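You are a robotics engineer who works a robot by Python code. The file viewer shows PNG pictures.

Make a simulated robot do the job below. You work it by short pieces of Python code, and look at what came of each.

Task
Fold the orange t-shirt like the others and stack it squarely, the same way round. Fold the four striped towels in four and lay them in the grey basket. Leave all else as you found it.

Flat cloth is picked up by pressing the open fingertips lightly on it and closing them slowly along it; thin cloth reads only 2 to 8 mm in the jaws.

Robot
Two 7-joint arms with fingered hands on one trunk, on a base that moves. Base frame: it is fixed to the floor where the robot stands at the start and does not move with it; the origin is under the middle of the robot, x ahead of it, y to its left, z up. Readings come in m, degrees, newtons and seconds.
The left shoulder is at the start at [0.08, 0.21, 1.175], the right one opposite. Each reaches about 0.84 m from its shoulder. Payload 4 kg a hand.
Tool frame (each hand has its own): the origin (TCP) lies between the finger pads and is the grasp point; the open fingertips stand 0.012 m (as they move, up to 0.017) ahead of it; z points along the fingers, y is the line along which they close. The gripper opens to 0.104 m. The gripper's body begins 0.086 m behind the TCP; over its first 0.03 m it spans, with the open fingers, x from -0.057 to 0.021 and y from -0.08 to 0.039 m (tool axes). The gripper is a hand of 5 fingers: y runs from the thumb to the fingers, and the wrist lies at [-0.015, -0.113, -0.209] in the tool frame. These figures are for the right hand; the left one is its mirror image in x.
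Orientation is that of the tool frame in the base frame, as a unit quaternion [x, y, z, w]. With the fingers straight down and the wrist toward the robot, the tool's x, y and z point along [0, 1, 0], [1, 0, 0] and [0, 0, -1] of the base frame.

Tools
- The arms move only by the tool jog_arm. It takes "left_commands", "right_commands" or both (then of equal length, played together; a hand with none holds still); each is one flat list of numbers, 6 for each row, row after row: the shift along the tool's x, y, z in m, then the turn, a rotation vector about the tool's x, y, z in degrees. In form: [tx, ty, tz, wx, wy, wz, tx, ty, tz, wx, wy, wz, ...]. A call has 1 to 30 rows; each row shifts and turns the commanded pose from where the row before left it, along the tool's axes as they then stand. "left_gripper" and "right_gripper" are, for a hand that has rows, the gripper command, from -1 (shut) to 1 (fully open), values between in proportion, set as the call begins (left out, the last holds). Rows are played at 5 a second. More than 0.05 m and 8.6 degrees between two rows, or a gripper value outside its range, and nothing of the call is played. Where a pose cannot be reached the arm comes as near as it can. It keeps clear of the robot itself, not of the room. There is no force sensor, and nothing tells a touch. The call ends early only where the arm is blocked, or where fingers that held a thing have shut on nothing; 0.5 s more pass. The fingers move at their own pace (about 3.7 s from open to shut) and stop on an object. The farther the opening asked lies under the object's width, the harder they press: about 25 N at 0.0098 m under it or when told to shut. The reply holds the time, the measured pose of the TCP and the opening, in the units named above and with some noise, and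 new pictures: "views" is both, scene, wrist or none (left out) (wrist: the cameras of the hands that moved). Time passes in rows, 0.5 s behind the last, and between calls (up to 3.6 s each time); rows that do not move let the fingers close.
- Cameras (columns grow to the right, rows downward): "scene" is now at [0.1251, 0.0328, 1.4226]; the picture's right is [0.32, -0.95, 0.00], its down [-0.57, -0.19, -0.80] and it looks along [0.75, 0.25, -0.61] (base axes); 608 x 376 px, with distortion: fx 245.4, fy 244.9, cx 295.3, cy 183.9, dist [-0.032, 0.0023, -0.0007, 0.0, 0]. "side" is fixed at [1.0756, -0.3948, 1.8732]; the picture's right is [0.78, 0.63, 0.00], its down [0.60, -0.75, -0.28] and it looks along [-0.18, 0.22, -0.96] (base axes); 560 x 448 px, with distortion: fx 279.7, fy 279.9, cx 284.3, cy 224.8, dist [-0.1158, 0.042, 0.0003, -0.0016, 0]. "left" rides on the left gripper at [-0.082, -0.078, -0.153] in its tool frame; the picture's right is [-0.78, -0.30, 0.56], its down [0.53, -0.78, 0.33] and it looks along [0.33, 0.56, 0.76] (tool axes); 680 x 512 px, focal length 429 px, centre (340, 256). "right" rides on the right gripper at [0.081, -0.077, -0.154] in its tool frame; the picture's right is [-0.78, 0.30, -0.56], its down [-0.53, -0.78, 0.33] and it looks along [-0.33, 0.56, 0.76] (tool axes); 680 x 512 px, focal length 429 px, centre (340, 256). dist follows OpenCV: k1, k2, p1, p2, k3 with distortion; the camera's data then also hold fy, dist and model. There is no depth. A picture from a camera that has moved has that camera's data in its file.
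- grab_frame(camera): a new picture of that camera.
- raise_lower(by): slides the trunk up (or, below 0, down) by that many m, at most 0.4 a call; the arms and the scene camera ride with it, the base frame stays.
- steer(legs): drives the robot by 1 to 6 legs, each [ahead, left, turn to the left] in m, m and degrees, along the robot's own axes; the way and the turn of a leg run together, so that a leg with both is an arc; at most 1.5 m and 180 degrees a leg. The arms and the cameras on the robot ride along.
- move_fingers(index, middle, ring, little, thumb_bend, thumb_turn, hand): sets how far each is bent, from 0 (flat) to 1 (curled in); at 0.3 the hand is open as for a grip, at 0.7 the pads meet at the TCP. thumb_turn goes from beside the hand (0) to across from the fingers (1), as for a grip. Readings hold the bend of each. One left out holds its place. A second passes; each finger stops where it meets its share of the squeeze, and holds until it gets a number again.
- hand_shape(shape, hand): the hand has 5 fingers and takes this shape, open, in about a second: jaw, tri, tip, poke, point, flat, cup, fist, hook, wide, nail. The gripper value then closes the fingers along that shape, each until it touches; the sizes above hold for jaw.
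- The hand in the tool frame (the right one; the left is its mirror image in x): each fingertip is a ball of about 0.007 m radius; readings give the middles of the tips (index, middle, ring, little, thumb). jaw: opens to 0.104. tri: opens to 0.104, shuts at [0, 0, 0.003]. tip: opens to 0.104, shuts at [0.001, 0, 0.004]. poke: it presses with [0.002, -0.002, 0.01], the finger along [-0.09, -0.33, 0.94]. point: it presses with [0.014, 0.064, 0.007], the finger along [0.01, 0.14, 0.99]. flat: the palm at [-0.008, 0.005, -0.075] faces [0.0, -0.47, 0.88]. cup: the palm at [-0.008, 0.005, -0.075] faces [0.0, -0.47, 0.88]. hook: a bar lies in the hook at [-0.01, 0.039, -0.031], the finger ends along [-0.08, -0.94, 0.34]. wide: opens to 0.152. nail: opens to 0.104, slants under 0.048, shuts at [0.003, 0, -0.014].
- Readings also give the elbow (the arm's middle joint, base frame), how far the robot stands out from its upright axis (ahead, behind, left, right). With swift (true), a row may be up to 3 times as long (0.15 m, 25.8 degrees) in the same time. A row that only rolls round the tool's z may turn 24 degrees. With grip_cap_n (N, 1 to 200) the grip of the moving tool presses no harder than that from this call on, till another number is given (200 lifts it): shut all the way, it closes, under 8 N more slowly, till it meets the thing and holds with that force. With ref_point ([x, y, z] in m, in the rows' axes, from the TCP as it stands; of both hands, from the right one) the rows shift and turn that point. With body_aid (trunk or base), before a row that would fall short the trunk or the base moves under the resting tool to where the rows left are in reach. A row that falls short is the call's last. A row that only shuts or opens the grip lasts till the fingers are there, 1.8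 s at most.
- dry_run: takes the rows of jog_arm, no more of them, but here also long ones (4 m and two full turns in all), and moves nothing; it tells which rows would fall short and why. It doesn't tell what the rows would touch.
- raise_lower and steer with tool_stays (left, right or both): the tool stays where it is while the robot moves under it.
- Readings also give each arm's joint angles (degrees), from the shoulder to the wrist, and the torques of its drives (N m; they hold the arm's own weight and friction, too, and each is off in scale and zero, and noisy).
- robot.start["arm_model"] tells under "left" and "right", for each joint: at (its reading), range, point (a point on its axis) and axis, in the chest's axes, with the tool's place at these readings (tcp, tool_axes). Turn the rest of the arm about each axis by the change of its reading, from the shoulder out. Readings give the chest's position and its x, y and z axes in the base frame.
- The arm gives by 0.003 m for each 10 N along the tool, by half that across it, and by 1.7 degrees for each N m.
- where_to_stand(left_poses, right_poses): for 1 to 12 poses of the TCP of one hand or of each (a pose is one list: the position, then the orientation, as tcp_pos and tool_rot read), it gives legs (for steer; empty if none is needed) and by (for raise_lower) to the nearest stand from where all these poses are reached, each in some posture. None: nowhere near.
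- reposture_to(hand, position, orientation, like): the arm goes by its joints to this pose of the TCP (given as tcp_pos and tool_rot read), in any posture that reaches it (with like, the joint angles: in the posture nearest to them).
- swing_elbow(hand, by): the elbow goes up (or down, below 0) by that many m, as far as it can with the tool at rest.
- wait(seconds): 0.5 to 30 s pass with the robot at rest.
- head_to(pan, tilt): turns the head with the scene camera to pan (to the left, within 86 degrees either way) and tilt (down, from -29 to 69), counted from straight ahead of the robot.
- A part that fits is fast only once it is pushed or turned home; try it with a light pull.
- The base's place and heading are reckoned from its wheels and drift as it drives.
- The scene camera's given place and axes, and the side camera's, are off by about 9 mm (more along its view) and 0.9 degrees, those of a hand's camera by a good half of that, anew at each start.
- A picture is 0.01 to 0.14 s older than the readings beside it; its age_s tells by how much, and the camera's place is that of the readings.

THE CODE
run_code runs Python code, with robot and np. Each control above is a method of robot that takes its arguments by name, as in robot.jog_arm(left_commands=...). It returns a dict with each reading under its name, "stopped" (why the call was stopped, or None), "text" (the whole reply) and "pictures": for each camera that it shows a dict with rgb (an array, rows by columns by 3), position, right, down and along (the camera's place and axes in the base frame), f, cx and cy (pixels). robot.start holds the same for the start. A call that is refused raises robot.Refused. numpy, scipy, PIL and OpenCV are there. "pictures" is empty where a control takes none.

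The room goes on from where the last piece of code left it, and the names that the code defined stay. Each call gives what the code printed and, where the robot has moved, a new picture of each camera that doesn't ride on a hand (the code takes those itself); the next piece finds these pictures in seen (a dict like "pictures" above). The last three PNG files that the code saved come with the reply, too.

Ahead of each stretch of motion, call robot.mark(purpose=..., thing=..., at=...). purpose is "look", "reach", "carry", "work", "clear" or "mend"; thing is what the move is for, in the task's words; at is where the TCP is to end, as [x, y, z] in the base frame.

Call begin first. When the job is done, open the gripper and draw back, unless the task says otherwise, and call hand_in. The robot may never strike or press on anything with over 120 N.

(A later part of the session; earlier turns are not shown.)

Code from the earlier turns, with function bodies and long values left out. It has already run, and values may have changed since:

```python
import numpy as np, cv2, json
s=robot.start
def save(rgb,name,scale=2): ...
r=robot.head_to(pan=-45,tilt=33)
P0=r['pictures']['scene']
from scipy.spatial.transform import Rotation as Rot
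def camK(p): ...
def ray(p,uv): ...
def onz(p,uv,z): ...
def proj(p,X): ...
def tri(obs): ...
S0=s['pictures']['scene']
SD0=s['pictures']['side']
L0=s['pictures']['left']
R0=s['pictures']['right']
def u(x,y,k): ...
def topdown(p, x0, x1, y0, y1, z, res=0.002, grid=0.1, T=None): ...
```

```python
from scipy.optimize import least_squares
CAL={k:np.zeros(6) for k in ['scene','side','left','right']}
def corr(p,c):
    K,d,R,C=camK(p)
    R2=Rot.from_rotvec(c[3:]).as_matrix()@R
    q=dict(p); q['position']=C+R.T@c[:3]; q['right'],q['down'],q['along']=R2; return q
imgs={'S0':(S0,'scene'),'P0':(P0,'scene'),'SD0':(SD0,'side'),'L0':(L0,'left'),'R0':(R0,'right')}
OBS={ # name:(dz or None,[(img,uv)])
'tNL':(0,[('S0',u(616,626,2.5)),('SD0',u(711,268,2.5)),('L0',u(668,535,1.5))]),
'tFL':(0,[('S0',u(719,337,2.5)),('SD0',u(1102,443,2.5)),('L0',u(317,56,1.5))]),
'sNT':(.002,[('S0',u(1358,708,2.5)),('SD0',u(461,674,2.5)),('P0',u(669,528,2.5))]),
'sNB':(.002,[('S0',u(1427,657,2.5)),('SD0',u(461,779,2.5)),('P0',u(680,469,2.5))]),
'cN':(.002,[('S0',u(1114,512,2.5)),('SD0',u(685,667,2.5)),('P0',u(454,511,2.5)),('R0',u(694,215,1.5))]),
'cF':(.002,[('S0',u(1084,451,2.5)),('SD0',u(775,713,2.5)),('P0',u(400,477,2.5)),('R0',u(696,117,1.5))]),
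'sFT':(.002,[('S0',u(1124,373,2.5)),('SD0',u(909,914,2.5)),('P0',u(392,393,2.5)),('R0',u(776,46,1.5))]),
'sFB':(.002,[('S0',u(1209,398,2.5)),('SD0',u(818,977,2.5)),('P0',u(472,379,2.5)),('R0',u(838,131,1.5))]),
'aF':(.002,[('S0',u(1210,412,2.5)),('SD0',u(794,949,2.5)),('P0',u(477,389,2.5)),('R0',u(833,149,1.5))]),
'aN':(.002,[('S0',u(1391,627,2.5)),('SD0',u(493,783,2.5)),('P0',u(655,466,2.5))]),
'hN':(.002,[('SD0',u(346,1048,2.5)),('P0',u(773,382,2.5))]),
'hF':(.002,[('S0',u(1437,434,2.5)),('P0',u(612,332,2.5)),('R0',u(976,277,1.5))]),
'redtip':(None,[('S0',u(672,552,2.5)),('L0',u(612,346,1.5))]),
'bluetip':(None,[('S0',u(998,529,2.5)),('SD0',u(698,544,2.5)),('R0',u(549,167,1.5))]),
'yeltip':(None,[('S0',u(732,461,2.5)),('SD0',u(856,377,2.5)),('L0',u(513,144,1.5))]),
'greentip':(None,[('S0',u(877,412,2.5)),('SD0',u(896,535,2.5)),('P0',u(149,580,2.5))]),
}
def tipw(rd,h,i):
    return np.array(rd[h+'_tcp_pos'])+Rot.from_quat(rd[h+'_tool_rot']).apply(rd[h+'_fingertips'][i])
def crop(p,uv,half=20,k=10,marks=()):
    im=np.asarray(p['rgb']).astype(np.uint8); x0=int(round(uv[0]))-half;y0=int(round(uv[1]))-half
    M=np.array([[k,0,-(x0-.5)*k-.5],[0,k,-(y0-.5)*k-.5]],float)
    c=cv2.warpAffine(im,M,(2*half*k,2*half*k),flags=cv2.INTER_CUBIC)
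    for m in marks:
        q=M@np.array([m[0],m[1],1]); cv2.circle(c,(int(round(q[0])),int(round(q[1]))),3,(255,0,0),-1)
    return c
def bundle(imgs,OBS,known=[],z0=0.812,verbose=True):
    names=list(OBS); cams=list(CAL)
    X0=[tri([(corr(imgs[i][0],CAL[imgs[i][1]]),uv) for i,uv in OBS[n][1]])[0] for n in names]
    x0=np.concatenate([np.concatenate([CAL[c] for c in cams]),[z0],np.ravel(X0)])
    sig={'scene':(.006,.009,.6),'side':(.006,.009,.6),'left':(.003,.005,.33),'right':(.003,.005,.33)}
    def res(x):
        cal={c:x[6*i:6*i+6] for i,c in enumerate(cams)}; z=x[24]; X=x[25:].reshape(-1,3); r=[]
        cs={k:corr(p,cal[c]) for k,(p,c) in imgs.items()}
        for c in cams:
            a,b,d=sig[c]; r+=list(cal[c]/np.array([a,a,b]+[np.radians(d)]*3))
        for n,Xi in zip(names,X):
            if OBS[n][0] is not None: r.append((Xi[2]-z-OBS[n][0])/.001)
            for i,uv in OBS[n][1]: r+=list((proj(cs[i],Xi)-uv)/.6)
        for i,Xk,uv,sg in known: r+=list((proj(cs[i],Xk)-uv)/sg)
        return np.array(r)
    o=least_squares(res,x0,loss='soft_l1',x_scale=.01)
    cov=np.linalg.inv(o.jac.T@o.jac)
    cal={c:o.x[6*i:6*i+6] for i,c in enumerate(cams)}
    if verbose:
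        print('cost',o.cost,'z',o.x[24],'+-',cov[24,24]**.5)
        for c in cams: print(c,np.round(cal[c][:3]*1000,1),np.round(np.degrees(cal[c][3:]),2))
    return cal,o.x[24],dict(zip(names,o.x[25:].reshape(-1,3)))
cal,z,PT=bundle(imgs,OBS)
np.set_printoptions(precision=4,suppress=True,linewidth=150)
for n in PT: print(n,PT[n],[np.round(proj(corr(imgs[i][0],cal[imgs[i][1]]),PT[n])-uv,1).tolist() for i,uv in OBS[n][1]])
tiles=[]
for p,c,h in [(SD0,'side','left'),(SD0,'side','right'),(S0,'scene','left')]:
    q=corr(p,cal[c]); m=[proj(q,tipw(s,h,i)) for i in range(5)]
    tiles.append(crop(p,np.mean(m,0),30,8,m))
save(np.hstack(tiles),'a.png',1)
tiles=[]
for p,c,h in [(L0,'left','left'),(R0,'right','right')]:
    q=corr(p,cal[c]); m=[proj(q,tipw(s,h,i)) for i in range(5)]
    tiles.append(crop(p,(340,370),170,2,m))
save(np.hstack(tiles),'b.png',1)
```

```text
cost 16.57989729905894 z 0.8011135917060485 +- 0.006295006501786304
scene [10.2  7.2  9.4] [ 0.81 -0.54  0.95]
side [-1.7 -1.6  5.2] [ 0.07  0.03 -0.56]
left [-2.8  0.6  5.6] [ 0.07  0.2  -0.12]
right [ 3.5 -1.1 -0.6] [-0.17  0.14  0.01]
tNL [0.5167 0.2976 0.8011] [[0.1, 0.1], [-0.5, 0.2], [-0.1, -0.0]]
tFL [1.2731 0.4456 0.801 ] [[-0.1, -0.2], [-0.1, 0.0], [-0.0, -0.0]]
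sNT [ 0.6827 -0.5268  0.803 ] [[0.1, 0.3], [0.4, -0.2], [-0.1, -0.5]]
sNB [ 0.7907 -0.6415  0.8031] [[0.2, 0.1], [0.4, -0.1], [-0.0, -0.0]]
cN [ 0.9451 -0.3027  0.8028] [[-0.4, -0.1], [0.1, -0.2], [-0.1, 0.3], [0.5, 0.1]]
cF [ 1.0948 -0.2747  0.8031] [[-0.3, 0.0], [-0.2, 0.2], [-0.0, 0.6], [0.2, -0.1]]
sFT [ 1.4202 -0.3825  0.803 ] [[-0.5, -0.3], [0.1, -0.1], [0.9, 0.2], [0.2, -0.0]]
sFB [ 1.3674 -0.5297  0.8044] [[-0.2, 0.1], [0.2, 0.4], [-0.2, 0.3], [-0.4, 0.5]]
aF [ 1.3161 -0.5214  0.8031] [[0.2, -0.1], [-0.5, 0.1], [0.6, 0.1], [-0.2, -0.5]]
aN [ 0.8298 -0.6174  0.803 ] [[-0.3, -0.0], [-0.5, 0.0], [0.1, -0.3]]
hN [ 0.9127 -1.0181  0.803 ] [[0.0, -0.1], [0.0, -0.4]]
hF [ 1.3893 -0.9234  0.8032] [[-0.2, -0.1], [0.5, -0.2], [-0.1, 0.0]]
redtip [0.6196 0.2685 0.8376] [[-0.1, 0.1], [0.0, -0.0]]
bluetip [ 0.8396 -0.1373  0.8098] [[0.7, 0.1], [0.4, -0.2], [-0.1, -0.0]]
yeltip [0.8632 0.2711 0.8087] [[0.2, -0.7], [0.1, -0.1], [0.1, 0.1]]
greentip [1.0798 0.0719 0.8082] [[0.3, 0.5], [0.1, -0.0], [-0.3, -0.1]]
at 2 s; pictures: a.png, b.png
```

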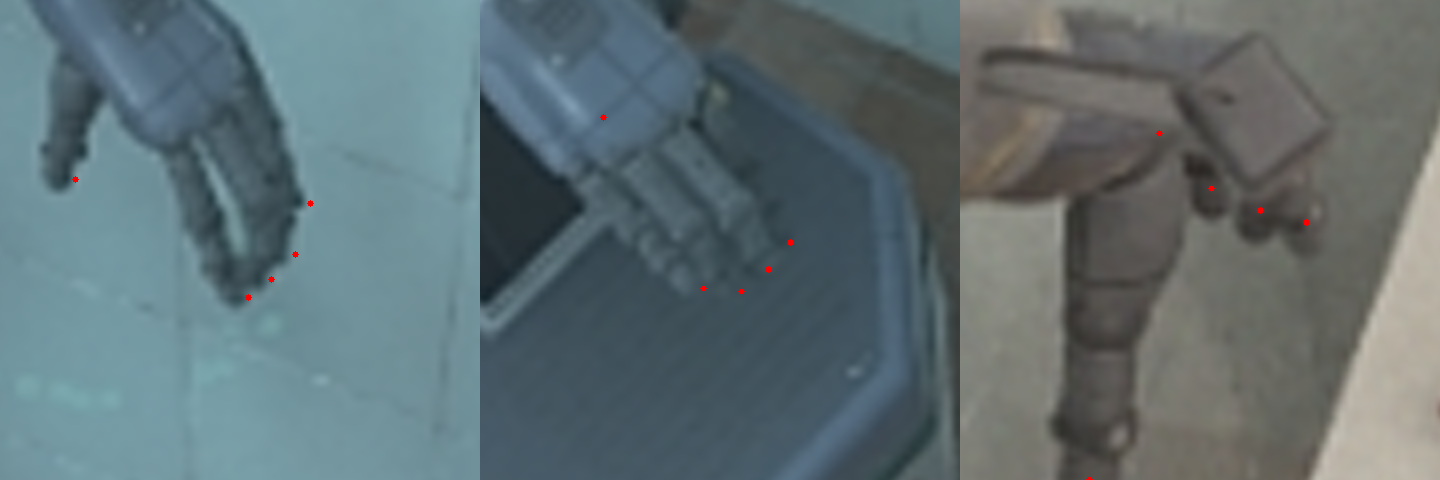

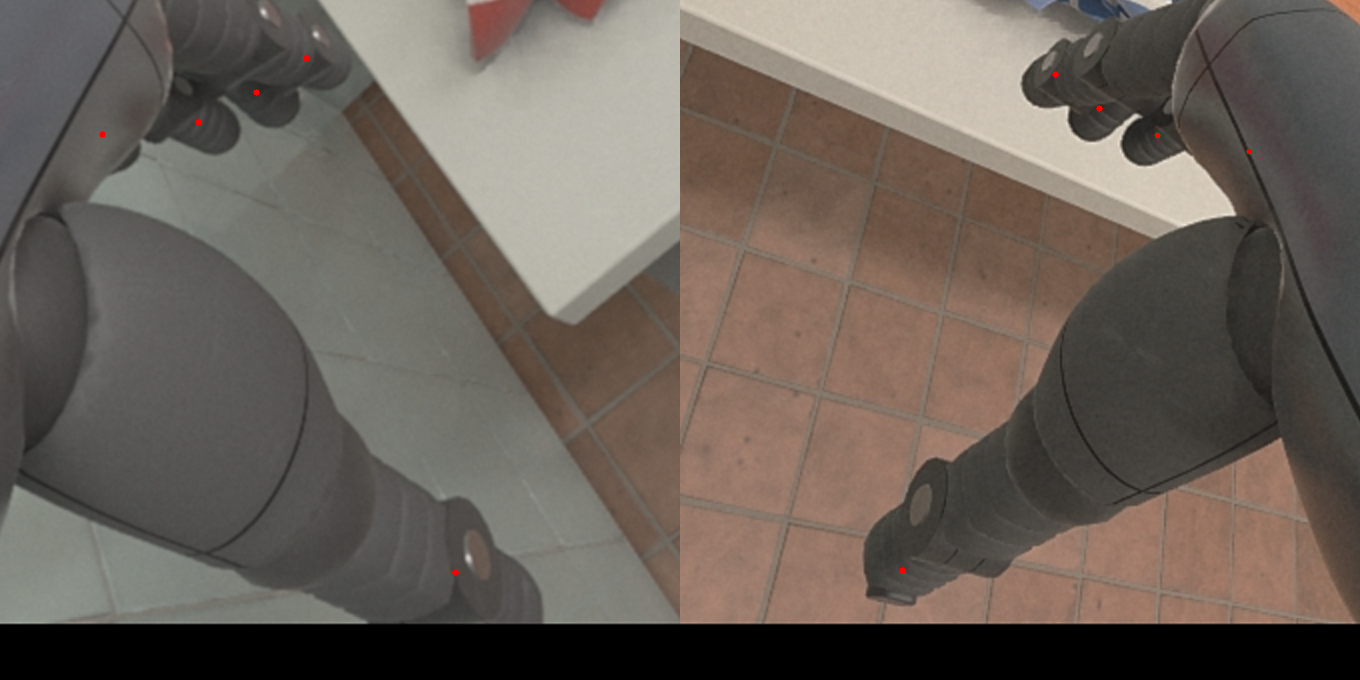

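```python
def cu(X,Y,c,half,k): return (int(round(c[0]))-half+(X+.5)/k-.5, int(round(c[1]))-half+(Y+.5)/k-.5)
known=[]
for i,xy in [(0,(328,66)),(1,(277,105)),(2,(217,131))]: known.append(('L0',tipw(s,'left',i),cu(*xy,(340,370),170,2),2.5))
for i,xy in [(0,(366,84)),(1,(413,118)),(2,(465,142)),(4,(214,574))]: known.append(('R0',tipw(s,'right',i),cu(*xy,(340,370),170,2),2.5))
def cen(p,c,h):
    q=corr(p,cal[c]); return np.mean([proj(q,tipw(s,h,i)) for i in range(5)],0)
c1,c2,c3=cen(SD0,'side','left'),cen(SD0,'side','right'),cen(S0,'scene','left')
known+=[('SD0',tipw(s,'left',4),cu(60,175,c1,30,8),.8),('SD0',tipw(s,'left',0),cu(234,291,c1,30,8),.8),
        ('SD0',tipw(s,'right',3),cu(688-480,284,c2,30,8),1),('SD0',tipw(s,'right',0),cu(772-480,242,c2,30,8),1),
        ('S0',tipw(s,'left',0),cu(1303-960,237,c3,30,8),.8),('S0',tipw(s,'left',1),cu(1257-960,225,c3,30,8),.8),('S0',tipw(s,'left',2),cu(1210-960,203,c3,30,8),.8),
        ('S0',tipw(s,'left',4),u(562,579,2.5),1)]
cal,z,PT=bundle(imgs,OBS,known)
CAL.update(cal)
for i,Xk,uv,sg in known: print(i,np.round(proj(corr(imgs[i][0],cal[imgs[i][1]]),Xk)-uv,1))
for n in PT: print(n,PT[n])
AM=s['arm_model']
def fk(h,q):
    m=AM[h]; R=np.eye(3); t=np.zeros(3); pts=[]; axs=[]
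    for j in range(7):
        a=np.array(m['axis'][j]);a=a/np.linalg.norm(a);p=np.array(m['point'][j])
        pts.append(R@p+t); axs.append(R@a)
        Rj=Rot.from_rotvec(a*np.radians(q[j]-m['at'][j])).as_matrix()
        t=t+R@(p-Rj@p); R=R@Rj
    return R@np.array(m['tcp'])+t, R@np.array(m['tool_axes']).T, np.array(pts), np.array(axs)
for h in AM:
    p,R,pts,axs=fk(h,AM[h]['at']); print(h,np.linalg.norm(pts[3]-pts[1]),np.linalg.norm(pts[5]-pts[3]),R.T@(pts[5]-p),R.T@axs[6])
    print(fk(h,[0,0,0,2,0,0,0])[2])
```

```text
cost 21.563469815076 z 0.8003782232039968 +- 0.0023990570159071693
scene [10.9  2.6  7.8] [ 0.82 -0.52  0.92]
side [ 1.5 -0.5 -4. ] [ 0.29 -0.12 -0.67]
left [-8.6 -1.5  6.6] [-0.04  0.05 -0.08]
right [ 5.7 -3.3 -3.2] [-0.18  0.21 -0.03]
L0 [-0.7  1.1]
L0 [-0.6 -1.5]
L0 [-0.1  0.2]
R0 [ 0.6 -0.2]
R0 [-1. -1.]
R0 [1.5 0.5]
R0 [-0.6  0.2]
SD0 [0.3 0.2]
SD0 [-0.   0.4]
SD0 [ 0.7 -0.1]
SD0 [ 1.  -0.7]
S0 [ 0.3 -0.1]
S0 [ 0.3 -0.2]
S0 [ 0.1 -0.1]
S0 [0.2 0.1]
tNL [0.5221 0.3011 0.8002]
tFL [1.286  0.4493 0.8002]
sNT [ 0.6881 -0.5307  0.8024]
sNB [ 0.7968 -0.6463  0.8024]
cN [ 0.953  -0.3052  0.8021]
cF [ 1.1043 -0.277   0.8024]
sFT [ 1.4328 -0.3858  0.8023]
sFB [ 1.3791 -0.5345  0.8036]
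aF [ 1.3273 -0.5261  0.8023]
aN [ 0.8362 -0.622   0.8024]
hN [ 0.9188 -1.0262  0.8023]
hF [ 1.3995 -0.9306  0.8025]
redtip [0.6289 0.2726 0.8329]
bluetip [ 0.8472 -0.1381  0.8085]
yeltip [0.8726 0.2739 0.8077]
greentip [1.0901 0.0725 0.8073]
left 0.30061320662938285 0.30064766754458616 [ 0.0149 -0.1134 -0.2092] [ 0.     -0.6019 -0.7986]
[[ 0.0772  0.2084  0.0705]
 [ 0.0774  0.2085  0.0005]
 [ 0.0776  0.2087 -0.0895]
 [ 0.0581  0.2089 -0.2995]
 [ 0.0816  0.209  -0.3947]
 [ 0.0893  0.2093 -0.5985]
 [ 0.0919  0.2094 -0.6685]]
right 0.3006194604479224 0.30067312816412445 [-0.0151 -0.1135 -0.2092] [0.     0.6018 0.7986]
[[ 0.0772 -0.2116  0.07  ]
 [ 0.0774 -0.2115 -0.    ]
 [ 0.0776 -0.2114 -0.09  ]
 [ 0.0581 -0.2111 -0.3   ]
 [ 0.0816 -0.2109 -0.3952]
 [ 0.0892 -0.2107 -0.5991]
 [ 0.0918 -0.2106 -0.6691]]
at 2 s; pictures: none, as the robot has not moved
```

```python
ZT=0.800
TH=np.radians(11.25); O=np.array([0.5221,0.3011,0.])
RT=Rot.from_rotvec([0,0,TH]).as_matrix()
def t2b(P): return np.asarray(P,float)@RT.T+O
def b2t(P): return (np.asarray(P,float)-O)@RT
for n in PT: print(n,b2t(PT[n]))
ST=r
def leg_to(a,b,hd=None):
    x,y,h=ST['robot x, y, heading']; h=np.radians(h)
    tgt=t2b([a,b,0])[:2]; th=(TH if hd is None else TH+np.radians(hd))-h
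    d=tgt-np.array([x,y]); ang=-(h+th/2)
    v=np.array([[np.cos(ang),-np.sin(ang)],[np.sin(ang),np.cos(ang)]])@d
    if abs(th)>1e-6: v=v*(th/2)/np.sin(th/2)
    return [float(v[0]),float(v[1]),float(np.degrees(th))]
lg=leg_to(-0.29,-1.03); print(lg)
robot.mark(purpose="reach", thing="orange t-shirt", at=t2b([0.18,-1.14,0.984]).round(3).tolist())
ST=robot.steer(legs=[lg])
print(ST['text'])
P1=ST['pictures']['scene']
x,y,h=ST['robot x, y, heading'];print(b2t([x,y,0]))
save(P1['rgb'],'a.png',2.5)
R1=robot.grab_frame(camera='right')['pictures']['right']
save(R1['rgb'],'b.png',1.5)
```

```text
tNL [-0.     -0.      0.8002]
tFL [ 0.7781 -0.0036  0.8002]
sNT [ 0.0005 -0.8482  0.8024]
sNB [ 0.0846 -0.9828  0.8024]
cN [ 0.3043 -0.6788  0.8021]
cF [ 0.4583 -0.6806  0.8024]
sFT [ 0.7592 -0.8514  0.8023]
sFB [ 0.6775 -0.9868  0.8036]
aF [ 0.6284 -0.9684  0.8023]
aN [ 0.1279 -0.9666  0.8024]
hN [ 0.1301 -1.3792  0.8023]
hF [ 0.6203 -1.3793  0.8025]
redtip [ 0.0992 -0.0487  0.8329]
bluetip [ 0.2332 -0.4942  0.8085]
yeltip [ 0.3384 -0.0951  0.8077]
greentip [ 0.5125 -0.335   0.8073]
[0.36267842630188907, -0.8038317498281672, 11.25]
clock: 6.9
left_tcp_pos: [0.8519, -0.396, 1.004]
left_tool_rot: [0.634, 0.773, -0.002, 0.0]
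left_grip_width: 0.1037
left_shape: jaw
left_bend: [0.3, 0.3, 0.3, 0.3, 0.3, 0.97]
left_fingertips: [[-0.0063, 0.0576, 0.0031], [0.0107, 0.0589, 0.0039], [0.0284, 0.0599, 0.0009], [0.043, 0.0576, -0.0193], [0.0, -0.0593, 0.0023]]
left_joint angles: [58.4, 59.0, -54.0, 112.3, 47.2, -99.2, 25.8]
left_joint torques: [0.35, 10.65, 3.16, 2.38, -0.31, 0.82, -0.05]
left_elbow: [0.542, -0.299, 1.01]
right_tcp_pos: [0.9111, -0.781, 0.984]
right_tool_rot: [0.635, 0.773, -0.001, -0.001]
right_grip_width: 0.1037
right_shape: jaw
right_bend: [0.3, 0.3, 0.3, 0.3, 0.3, 0.97]
right_fingertips: [[0.0057, 0.0582, 0.0032], [-0.0105, 0.0591, 0.0047], [-0.0277, 0.0597, 0.0006], [-0.0431, 0.057, -0.019], [0.0006, -0.0596, 0.0024]]
right_joint angles: [-63.8, 56.0, 59.0, 116.4, -46.4, -96.8, -26.1]
right_joint torques: [-0.12, 9.68, -3.34, 2.11, 0.31, 0.73, 0.02]
right_elbow: [0.598, -0.713, 0.999]
trunk travel left (down, up): [-0.55, 0.29]
robot x, y, heading: [0.4339, -0.761, 11.1]
stands out: [0.56, 0.27, 0.51, 0.3]
chest position: [0.4353, -0.7603, 1.175]
chest axes: [[0.9805, 0.1964, -0.0023], [-0.1964, 0.9805, -0.001], [0.0021, 0.0014, 1.0]]
head pan, tilt: [-45.1, 33.0]
[-0.2937 -1.0245  0.    ]
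at 7 s; pictures: scene, side, a.png, b.png
```

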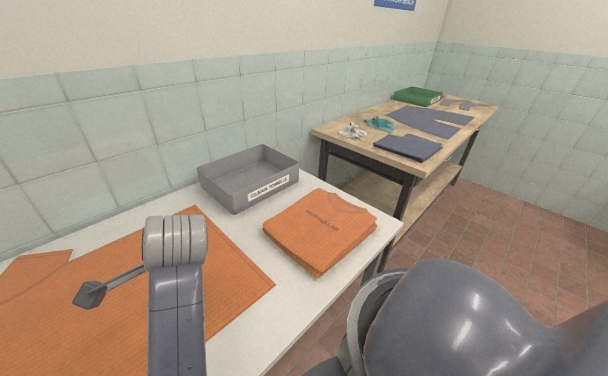

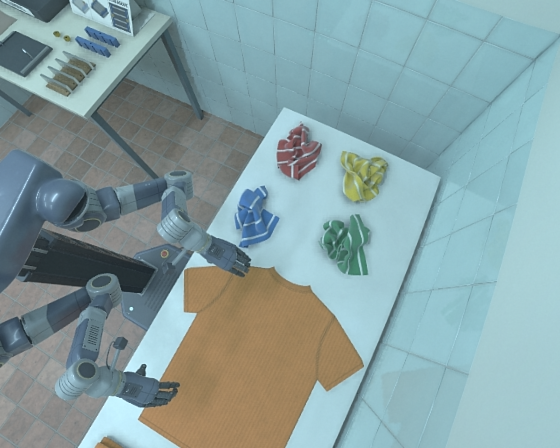

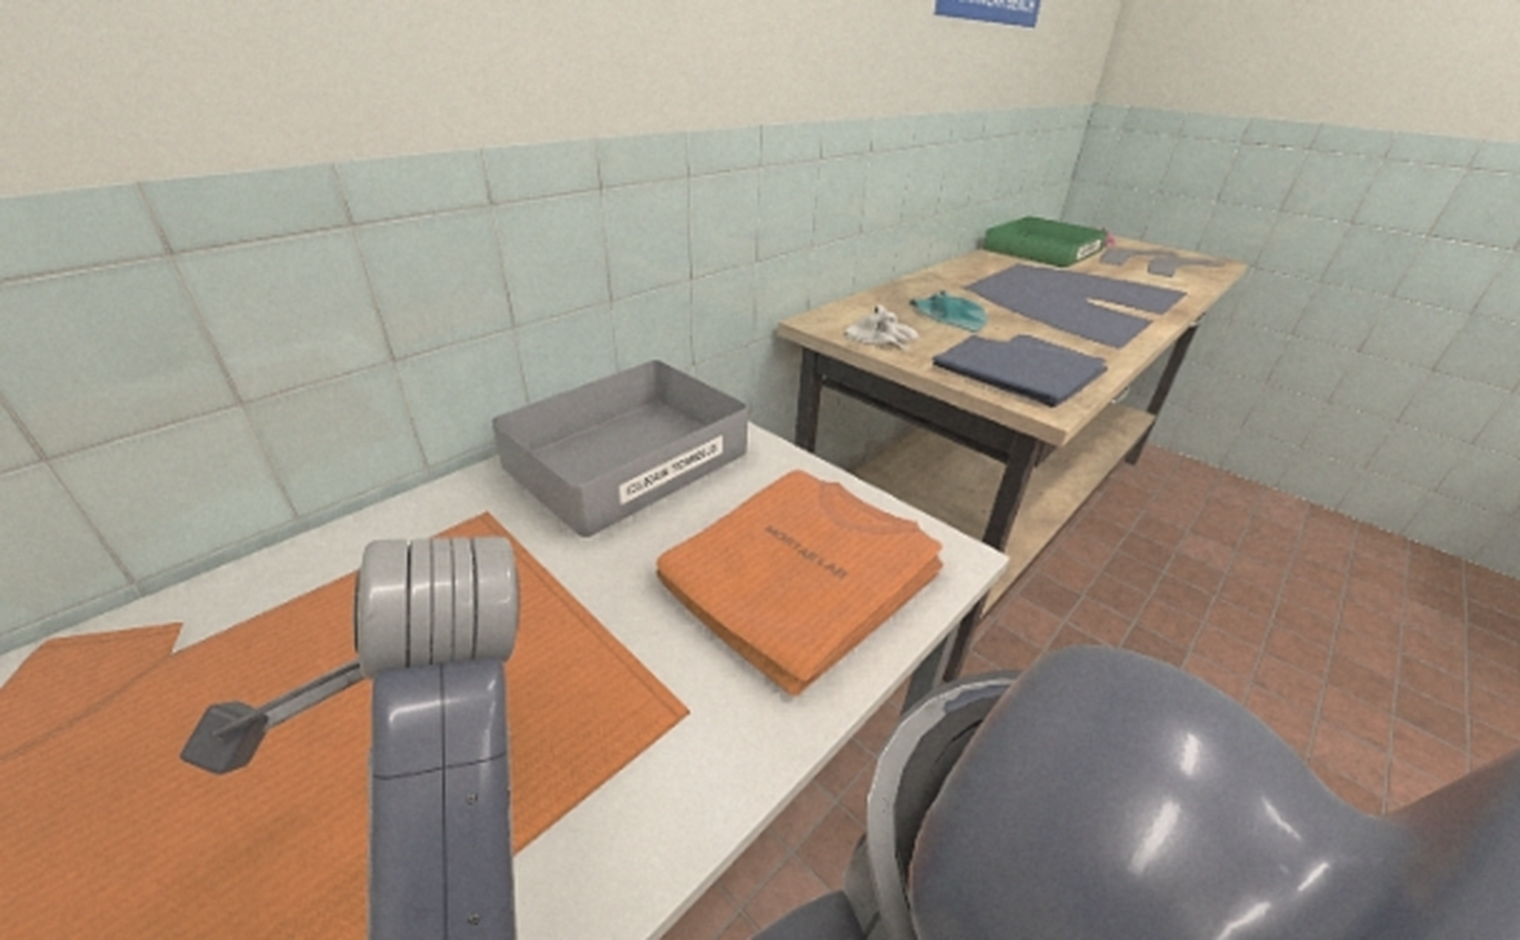

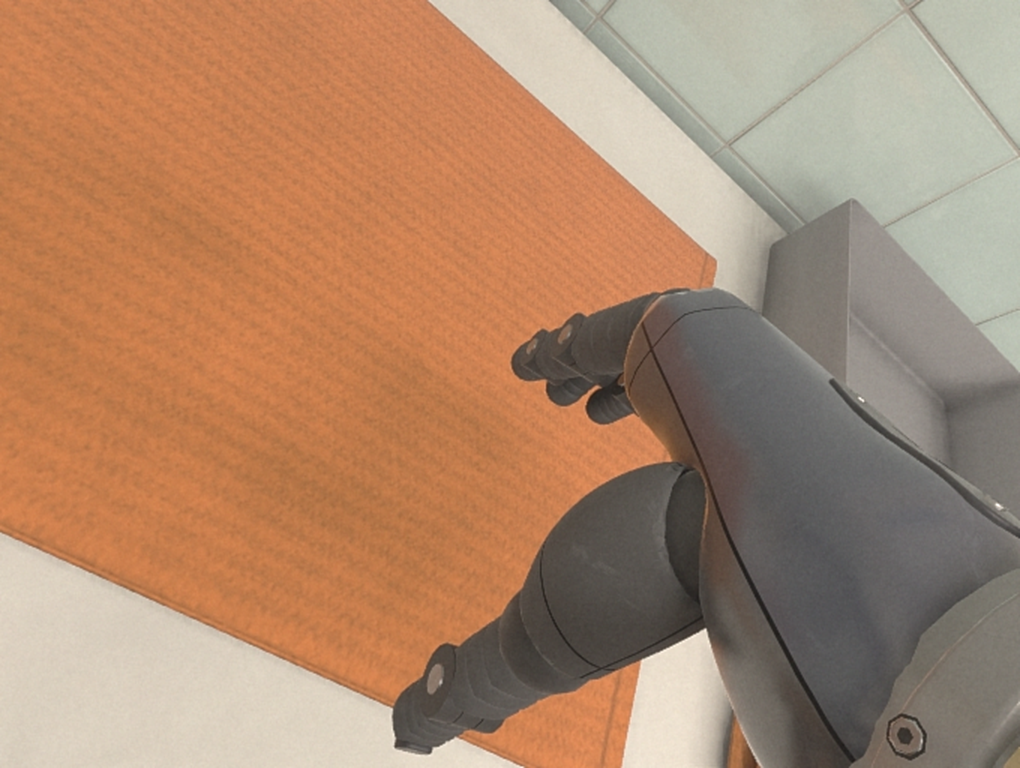

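```python
def grab(cam,n=1):
    ps=[robot.grab_frame(camera=cam)['pictures'][cam] for _ in range(n)]
    p=dict(ps[-1]); p['rgb']=np.mean([q['rgb'] for q in ps],0).round().astype(np.uint8); p['cam']=cam; return p
DR=np.zeros(3) # odometry drift: table = Rz(DR[2]) @ b2t(odom) about robot + DR[:2]
PIV=np.array([-0.29,-1.03,0.])
def Rz(a): return Rot.from_rotvec([0,0,a]).as_matrix()
def o2t(P,dr=None):
    dr=DR if dr is None else dr
    return (b2t(P)-PIV)@Rz(dr[2]).T+PIV+np.array([dr[0],dr[1],0])
def t2o(P,dr=None):
    dr=DR if dr is None else dr
    return t2b((np.asarray(P,float)-PIV-np.array([dr[0],dr[1],0]))@Rz(dr[2])+PIV)
def Ro2t(dr=None):
    dr=DR if dr is None else dr
    return Rz(dr[2]-TH)
def tcam(p,cam=None,dr=None,cal=None):
    cam=cam or p['cam']; q=corr(p,(cal or CAL)[cam])
    if cam=='side': dr=np.zeros(3)
    q['position']=o2t(q['position'],dr); R=Ro2t(dr)
    for k in ['right','down','along']: q[k]=R@q[k]
    q['cam']=cam
    return q
P1=grab('scene',6); R1=grab('right',2); L1=grab('left',2); SD1=grab('side',4)
save(topdown(tcam(P1),-0.05,0.85,-2.0,-0.9,ZT,res=0.001),'a.png',1)
save(P1['rgb'][135:290,185:410],'b.png',6)
save(L1['rgb'],'c.png',1.5)
```

```text
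at 7 s; pictures: a.png, b.png, c.png
```

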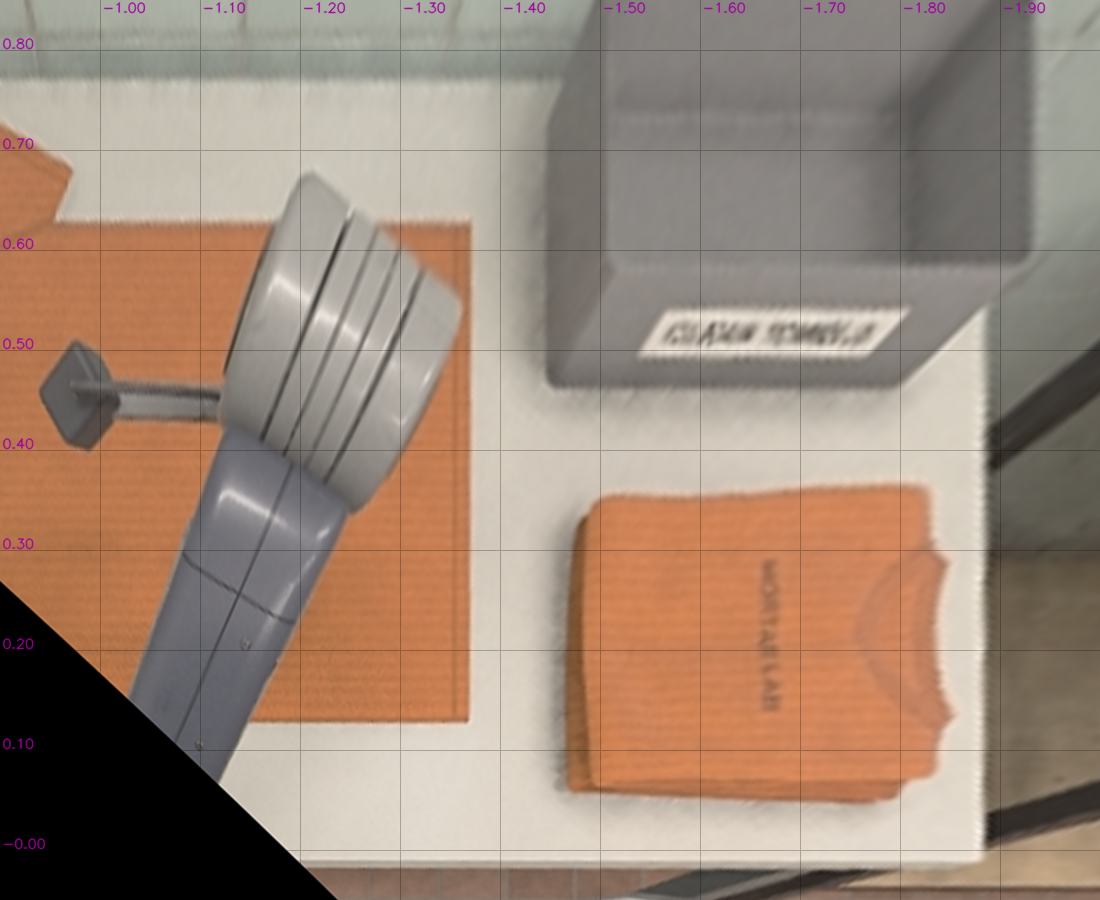

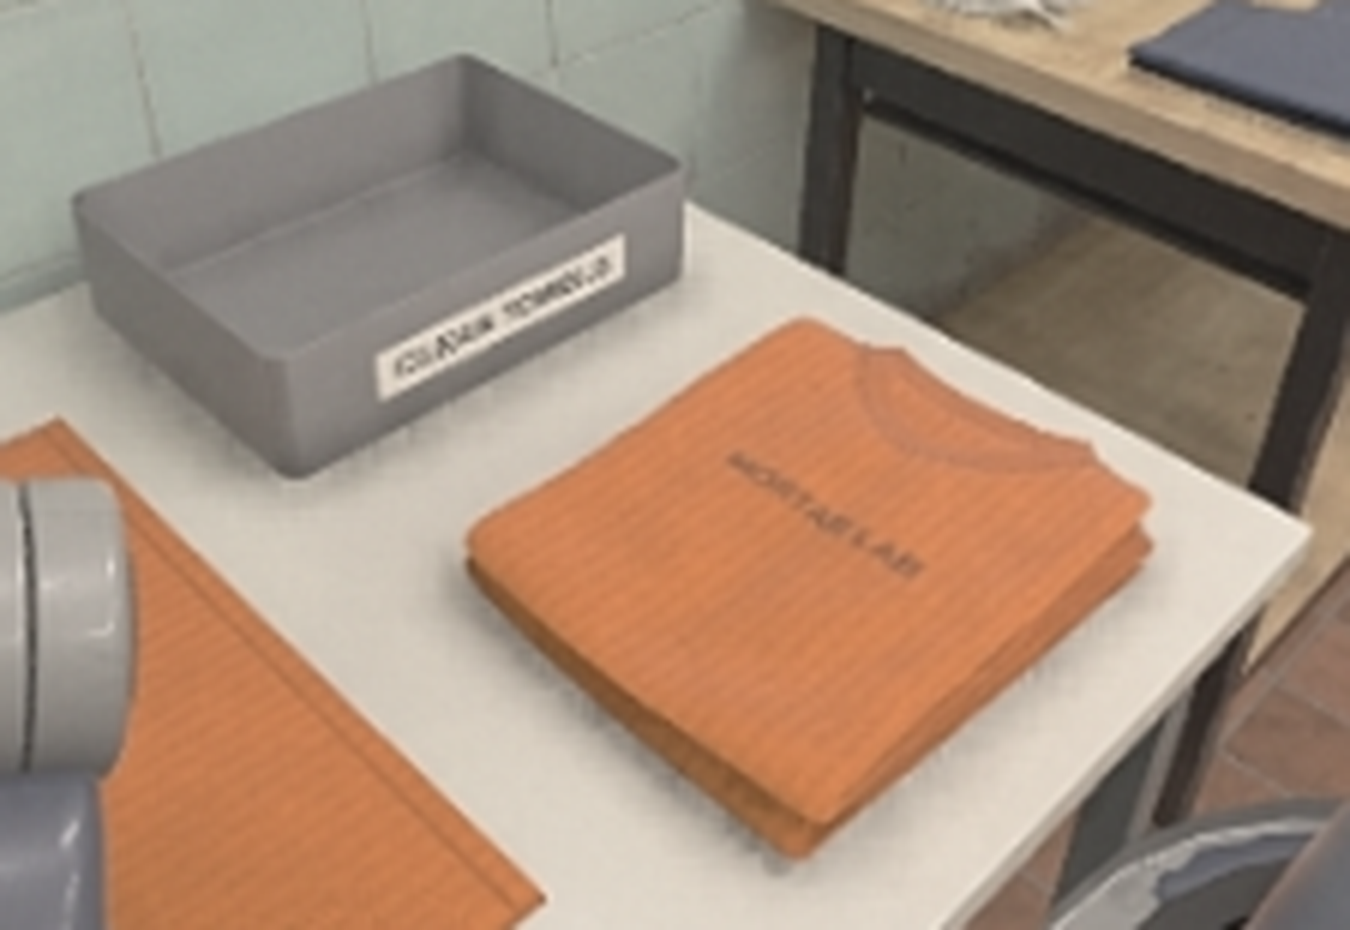

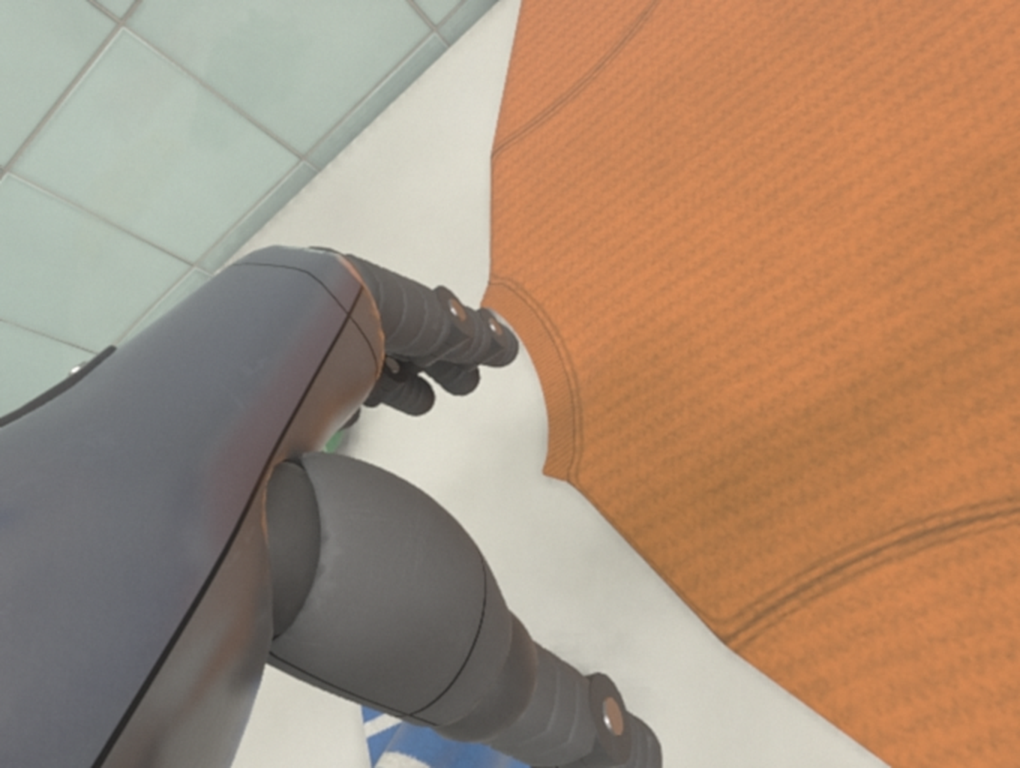

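```python
sd=tcam(SD1)
def draw(p,pts,k=4,box=None,lines=(),col=(255,0,0)):
    im=np.asarray(p['rgb']).astype(np.uint8)
    x0,y0,x1,y1=box or (0,0,im.shape[1],im.shape[0])
    M=np.array([[k,0,-(x0-.5)*k-.5],[0,k,-(y0-.5)*k-.5]],float)
    c=cv2.warpAffine(im,M,(int((x1-x0)*k),int((y1-y0)*k)),flags=cv2.INTER_CUBIC)
    for X in pts:
        q=M@np.append(proj(p,X),1); cv2.circle(c,(int(round(q[0])),int(round(q[1]))),3,col,-1)
    for A,B in lines:
        Q=proj(p,np.linspace(A,B,20)); Q=Q@M[:,:2].T+M[:,2]
        cv2.polylines(c,[np.round(Q).astype(np.int32)],False,(255,255,0),1,cv2.LINE_AA)
    return c
def tips(h,rd=None):
    rd=rd or ST; return o2t(np.array([tipw(rd,h,i) for i in range(5)]))
a0,b0=-0.2937,-1.0245
save(draw(sd,list(tips('left'))+list(tips('right')),5,(0,140,280,430),lines=[([a0+dx,b0+dy,0.2],[a0+dx,b0+dy,1.1]) for dx in(0,) for dy in (-.07,.07)]),'a.png',1)
sd0=corr(SD0,CAL['side'])
save(draw(sd0,[],5,(0,0,280,220),lines=[([dx,dy,0.2],[dx,dy,1.1]) for dx in(0,) for dy in (-.07,.07)]),'b.png',1)
save(np.vstack([topdown(tcam(L1),0.05,0.8,-1.45,-0.55,ZT+.002,res=0.001),topdown(tcam(R1),0.05,0.8,-1.45,-0.55,ZT+.002,res=0.001)]),'c.png',1)
```

```text
at 7 s; pictures: a.png, b.png, c.png
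```

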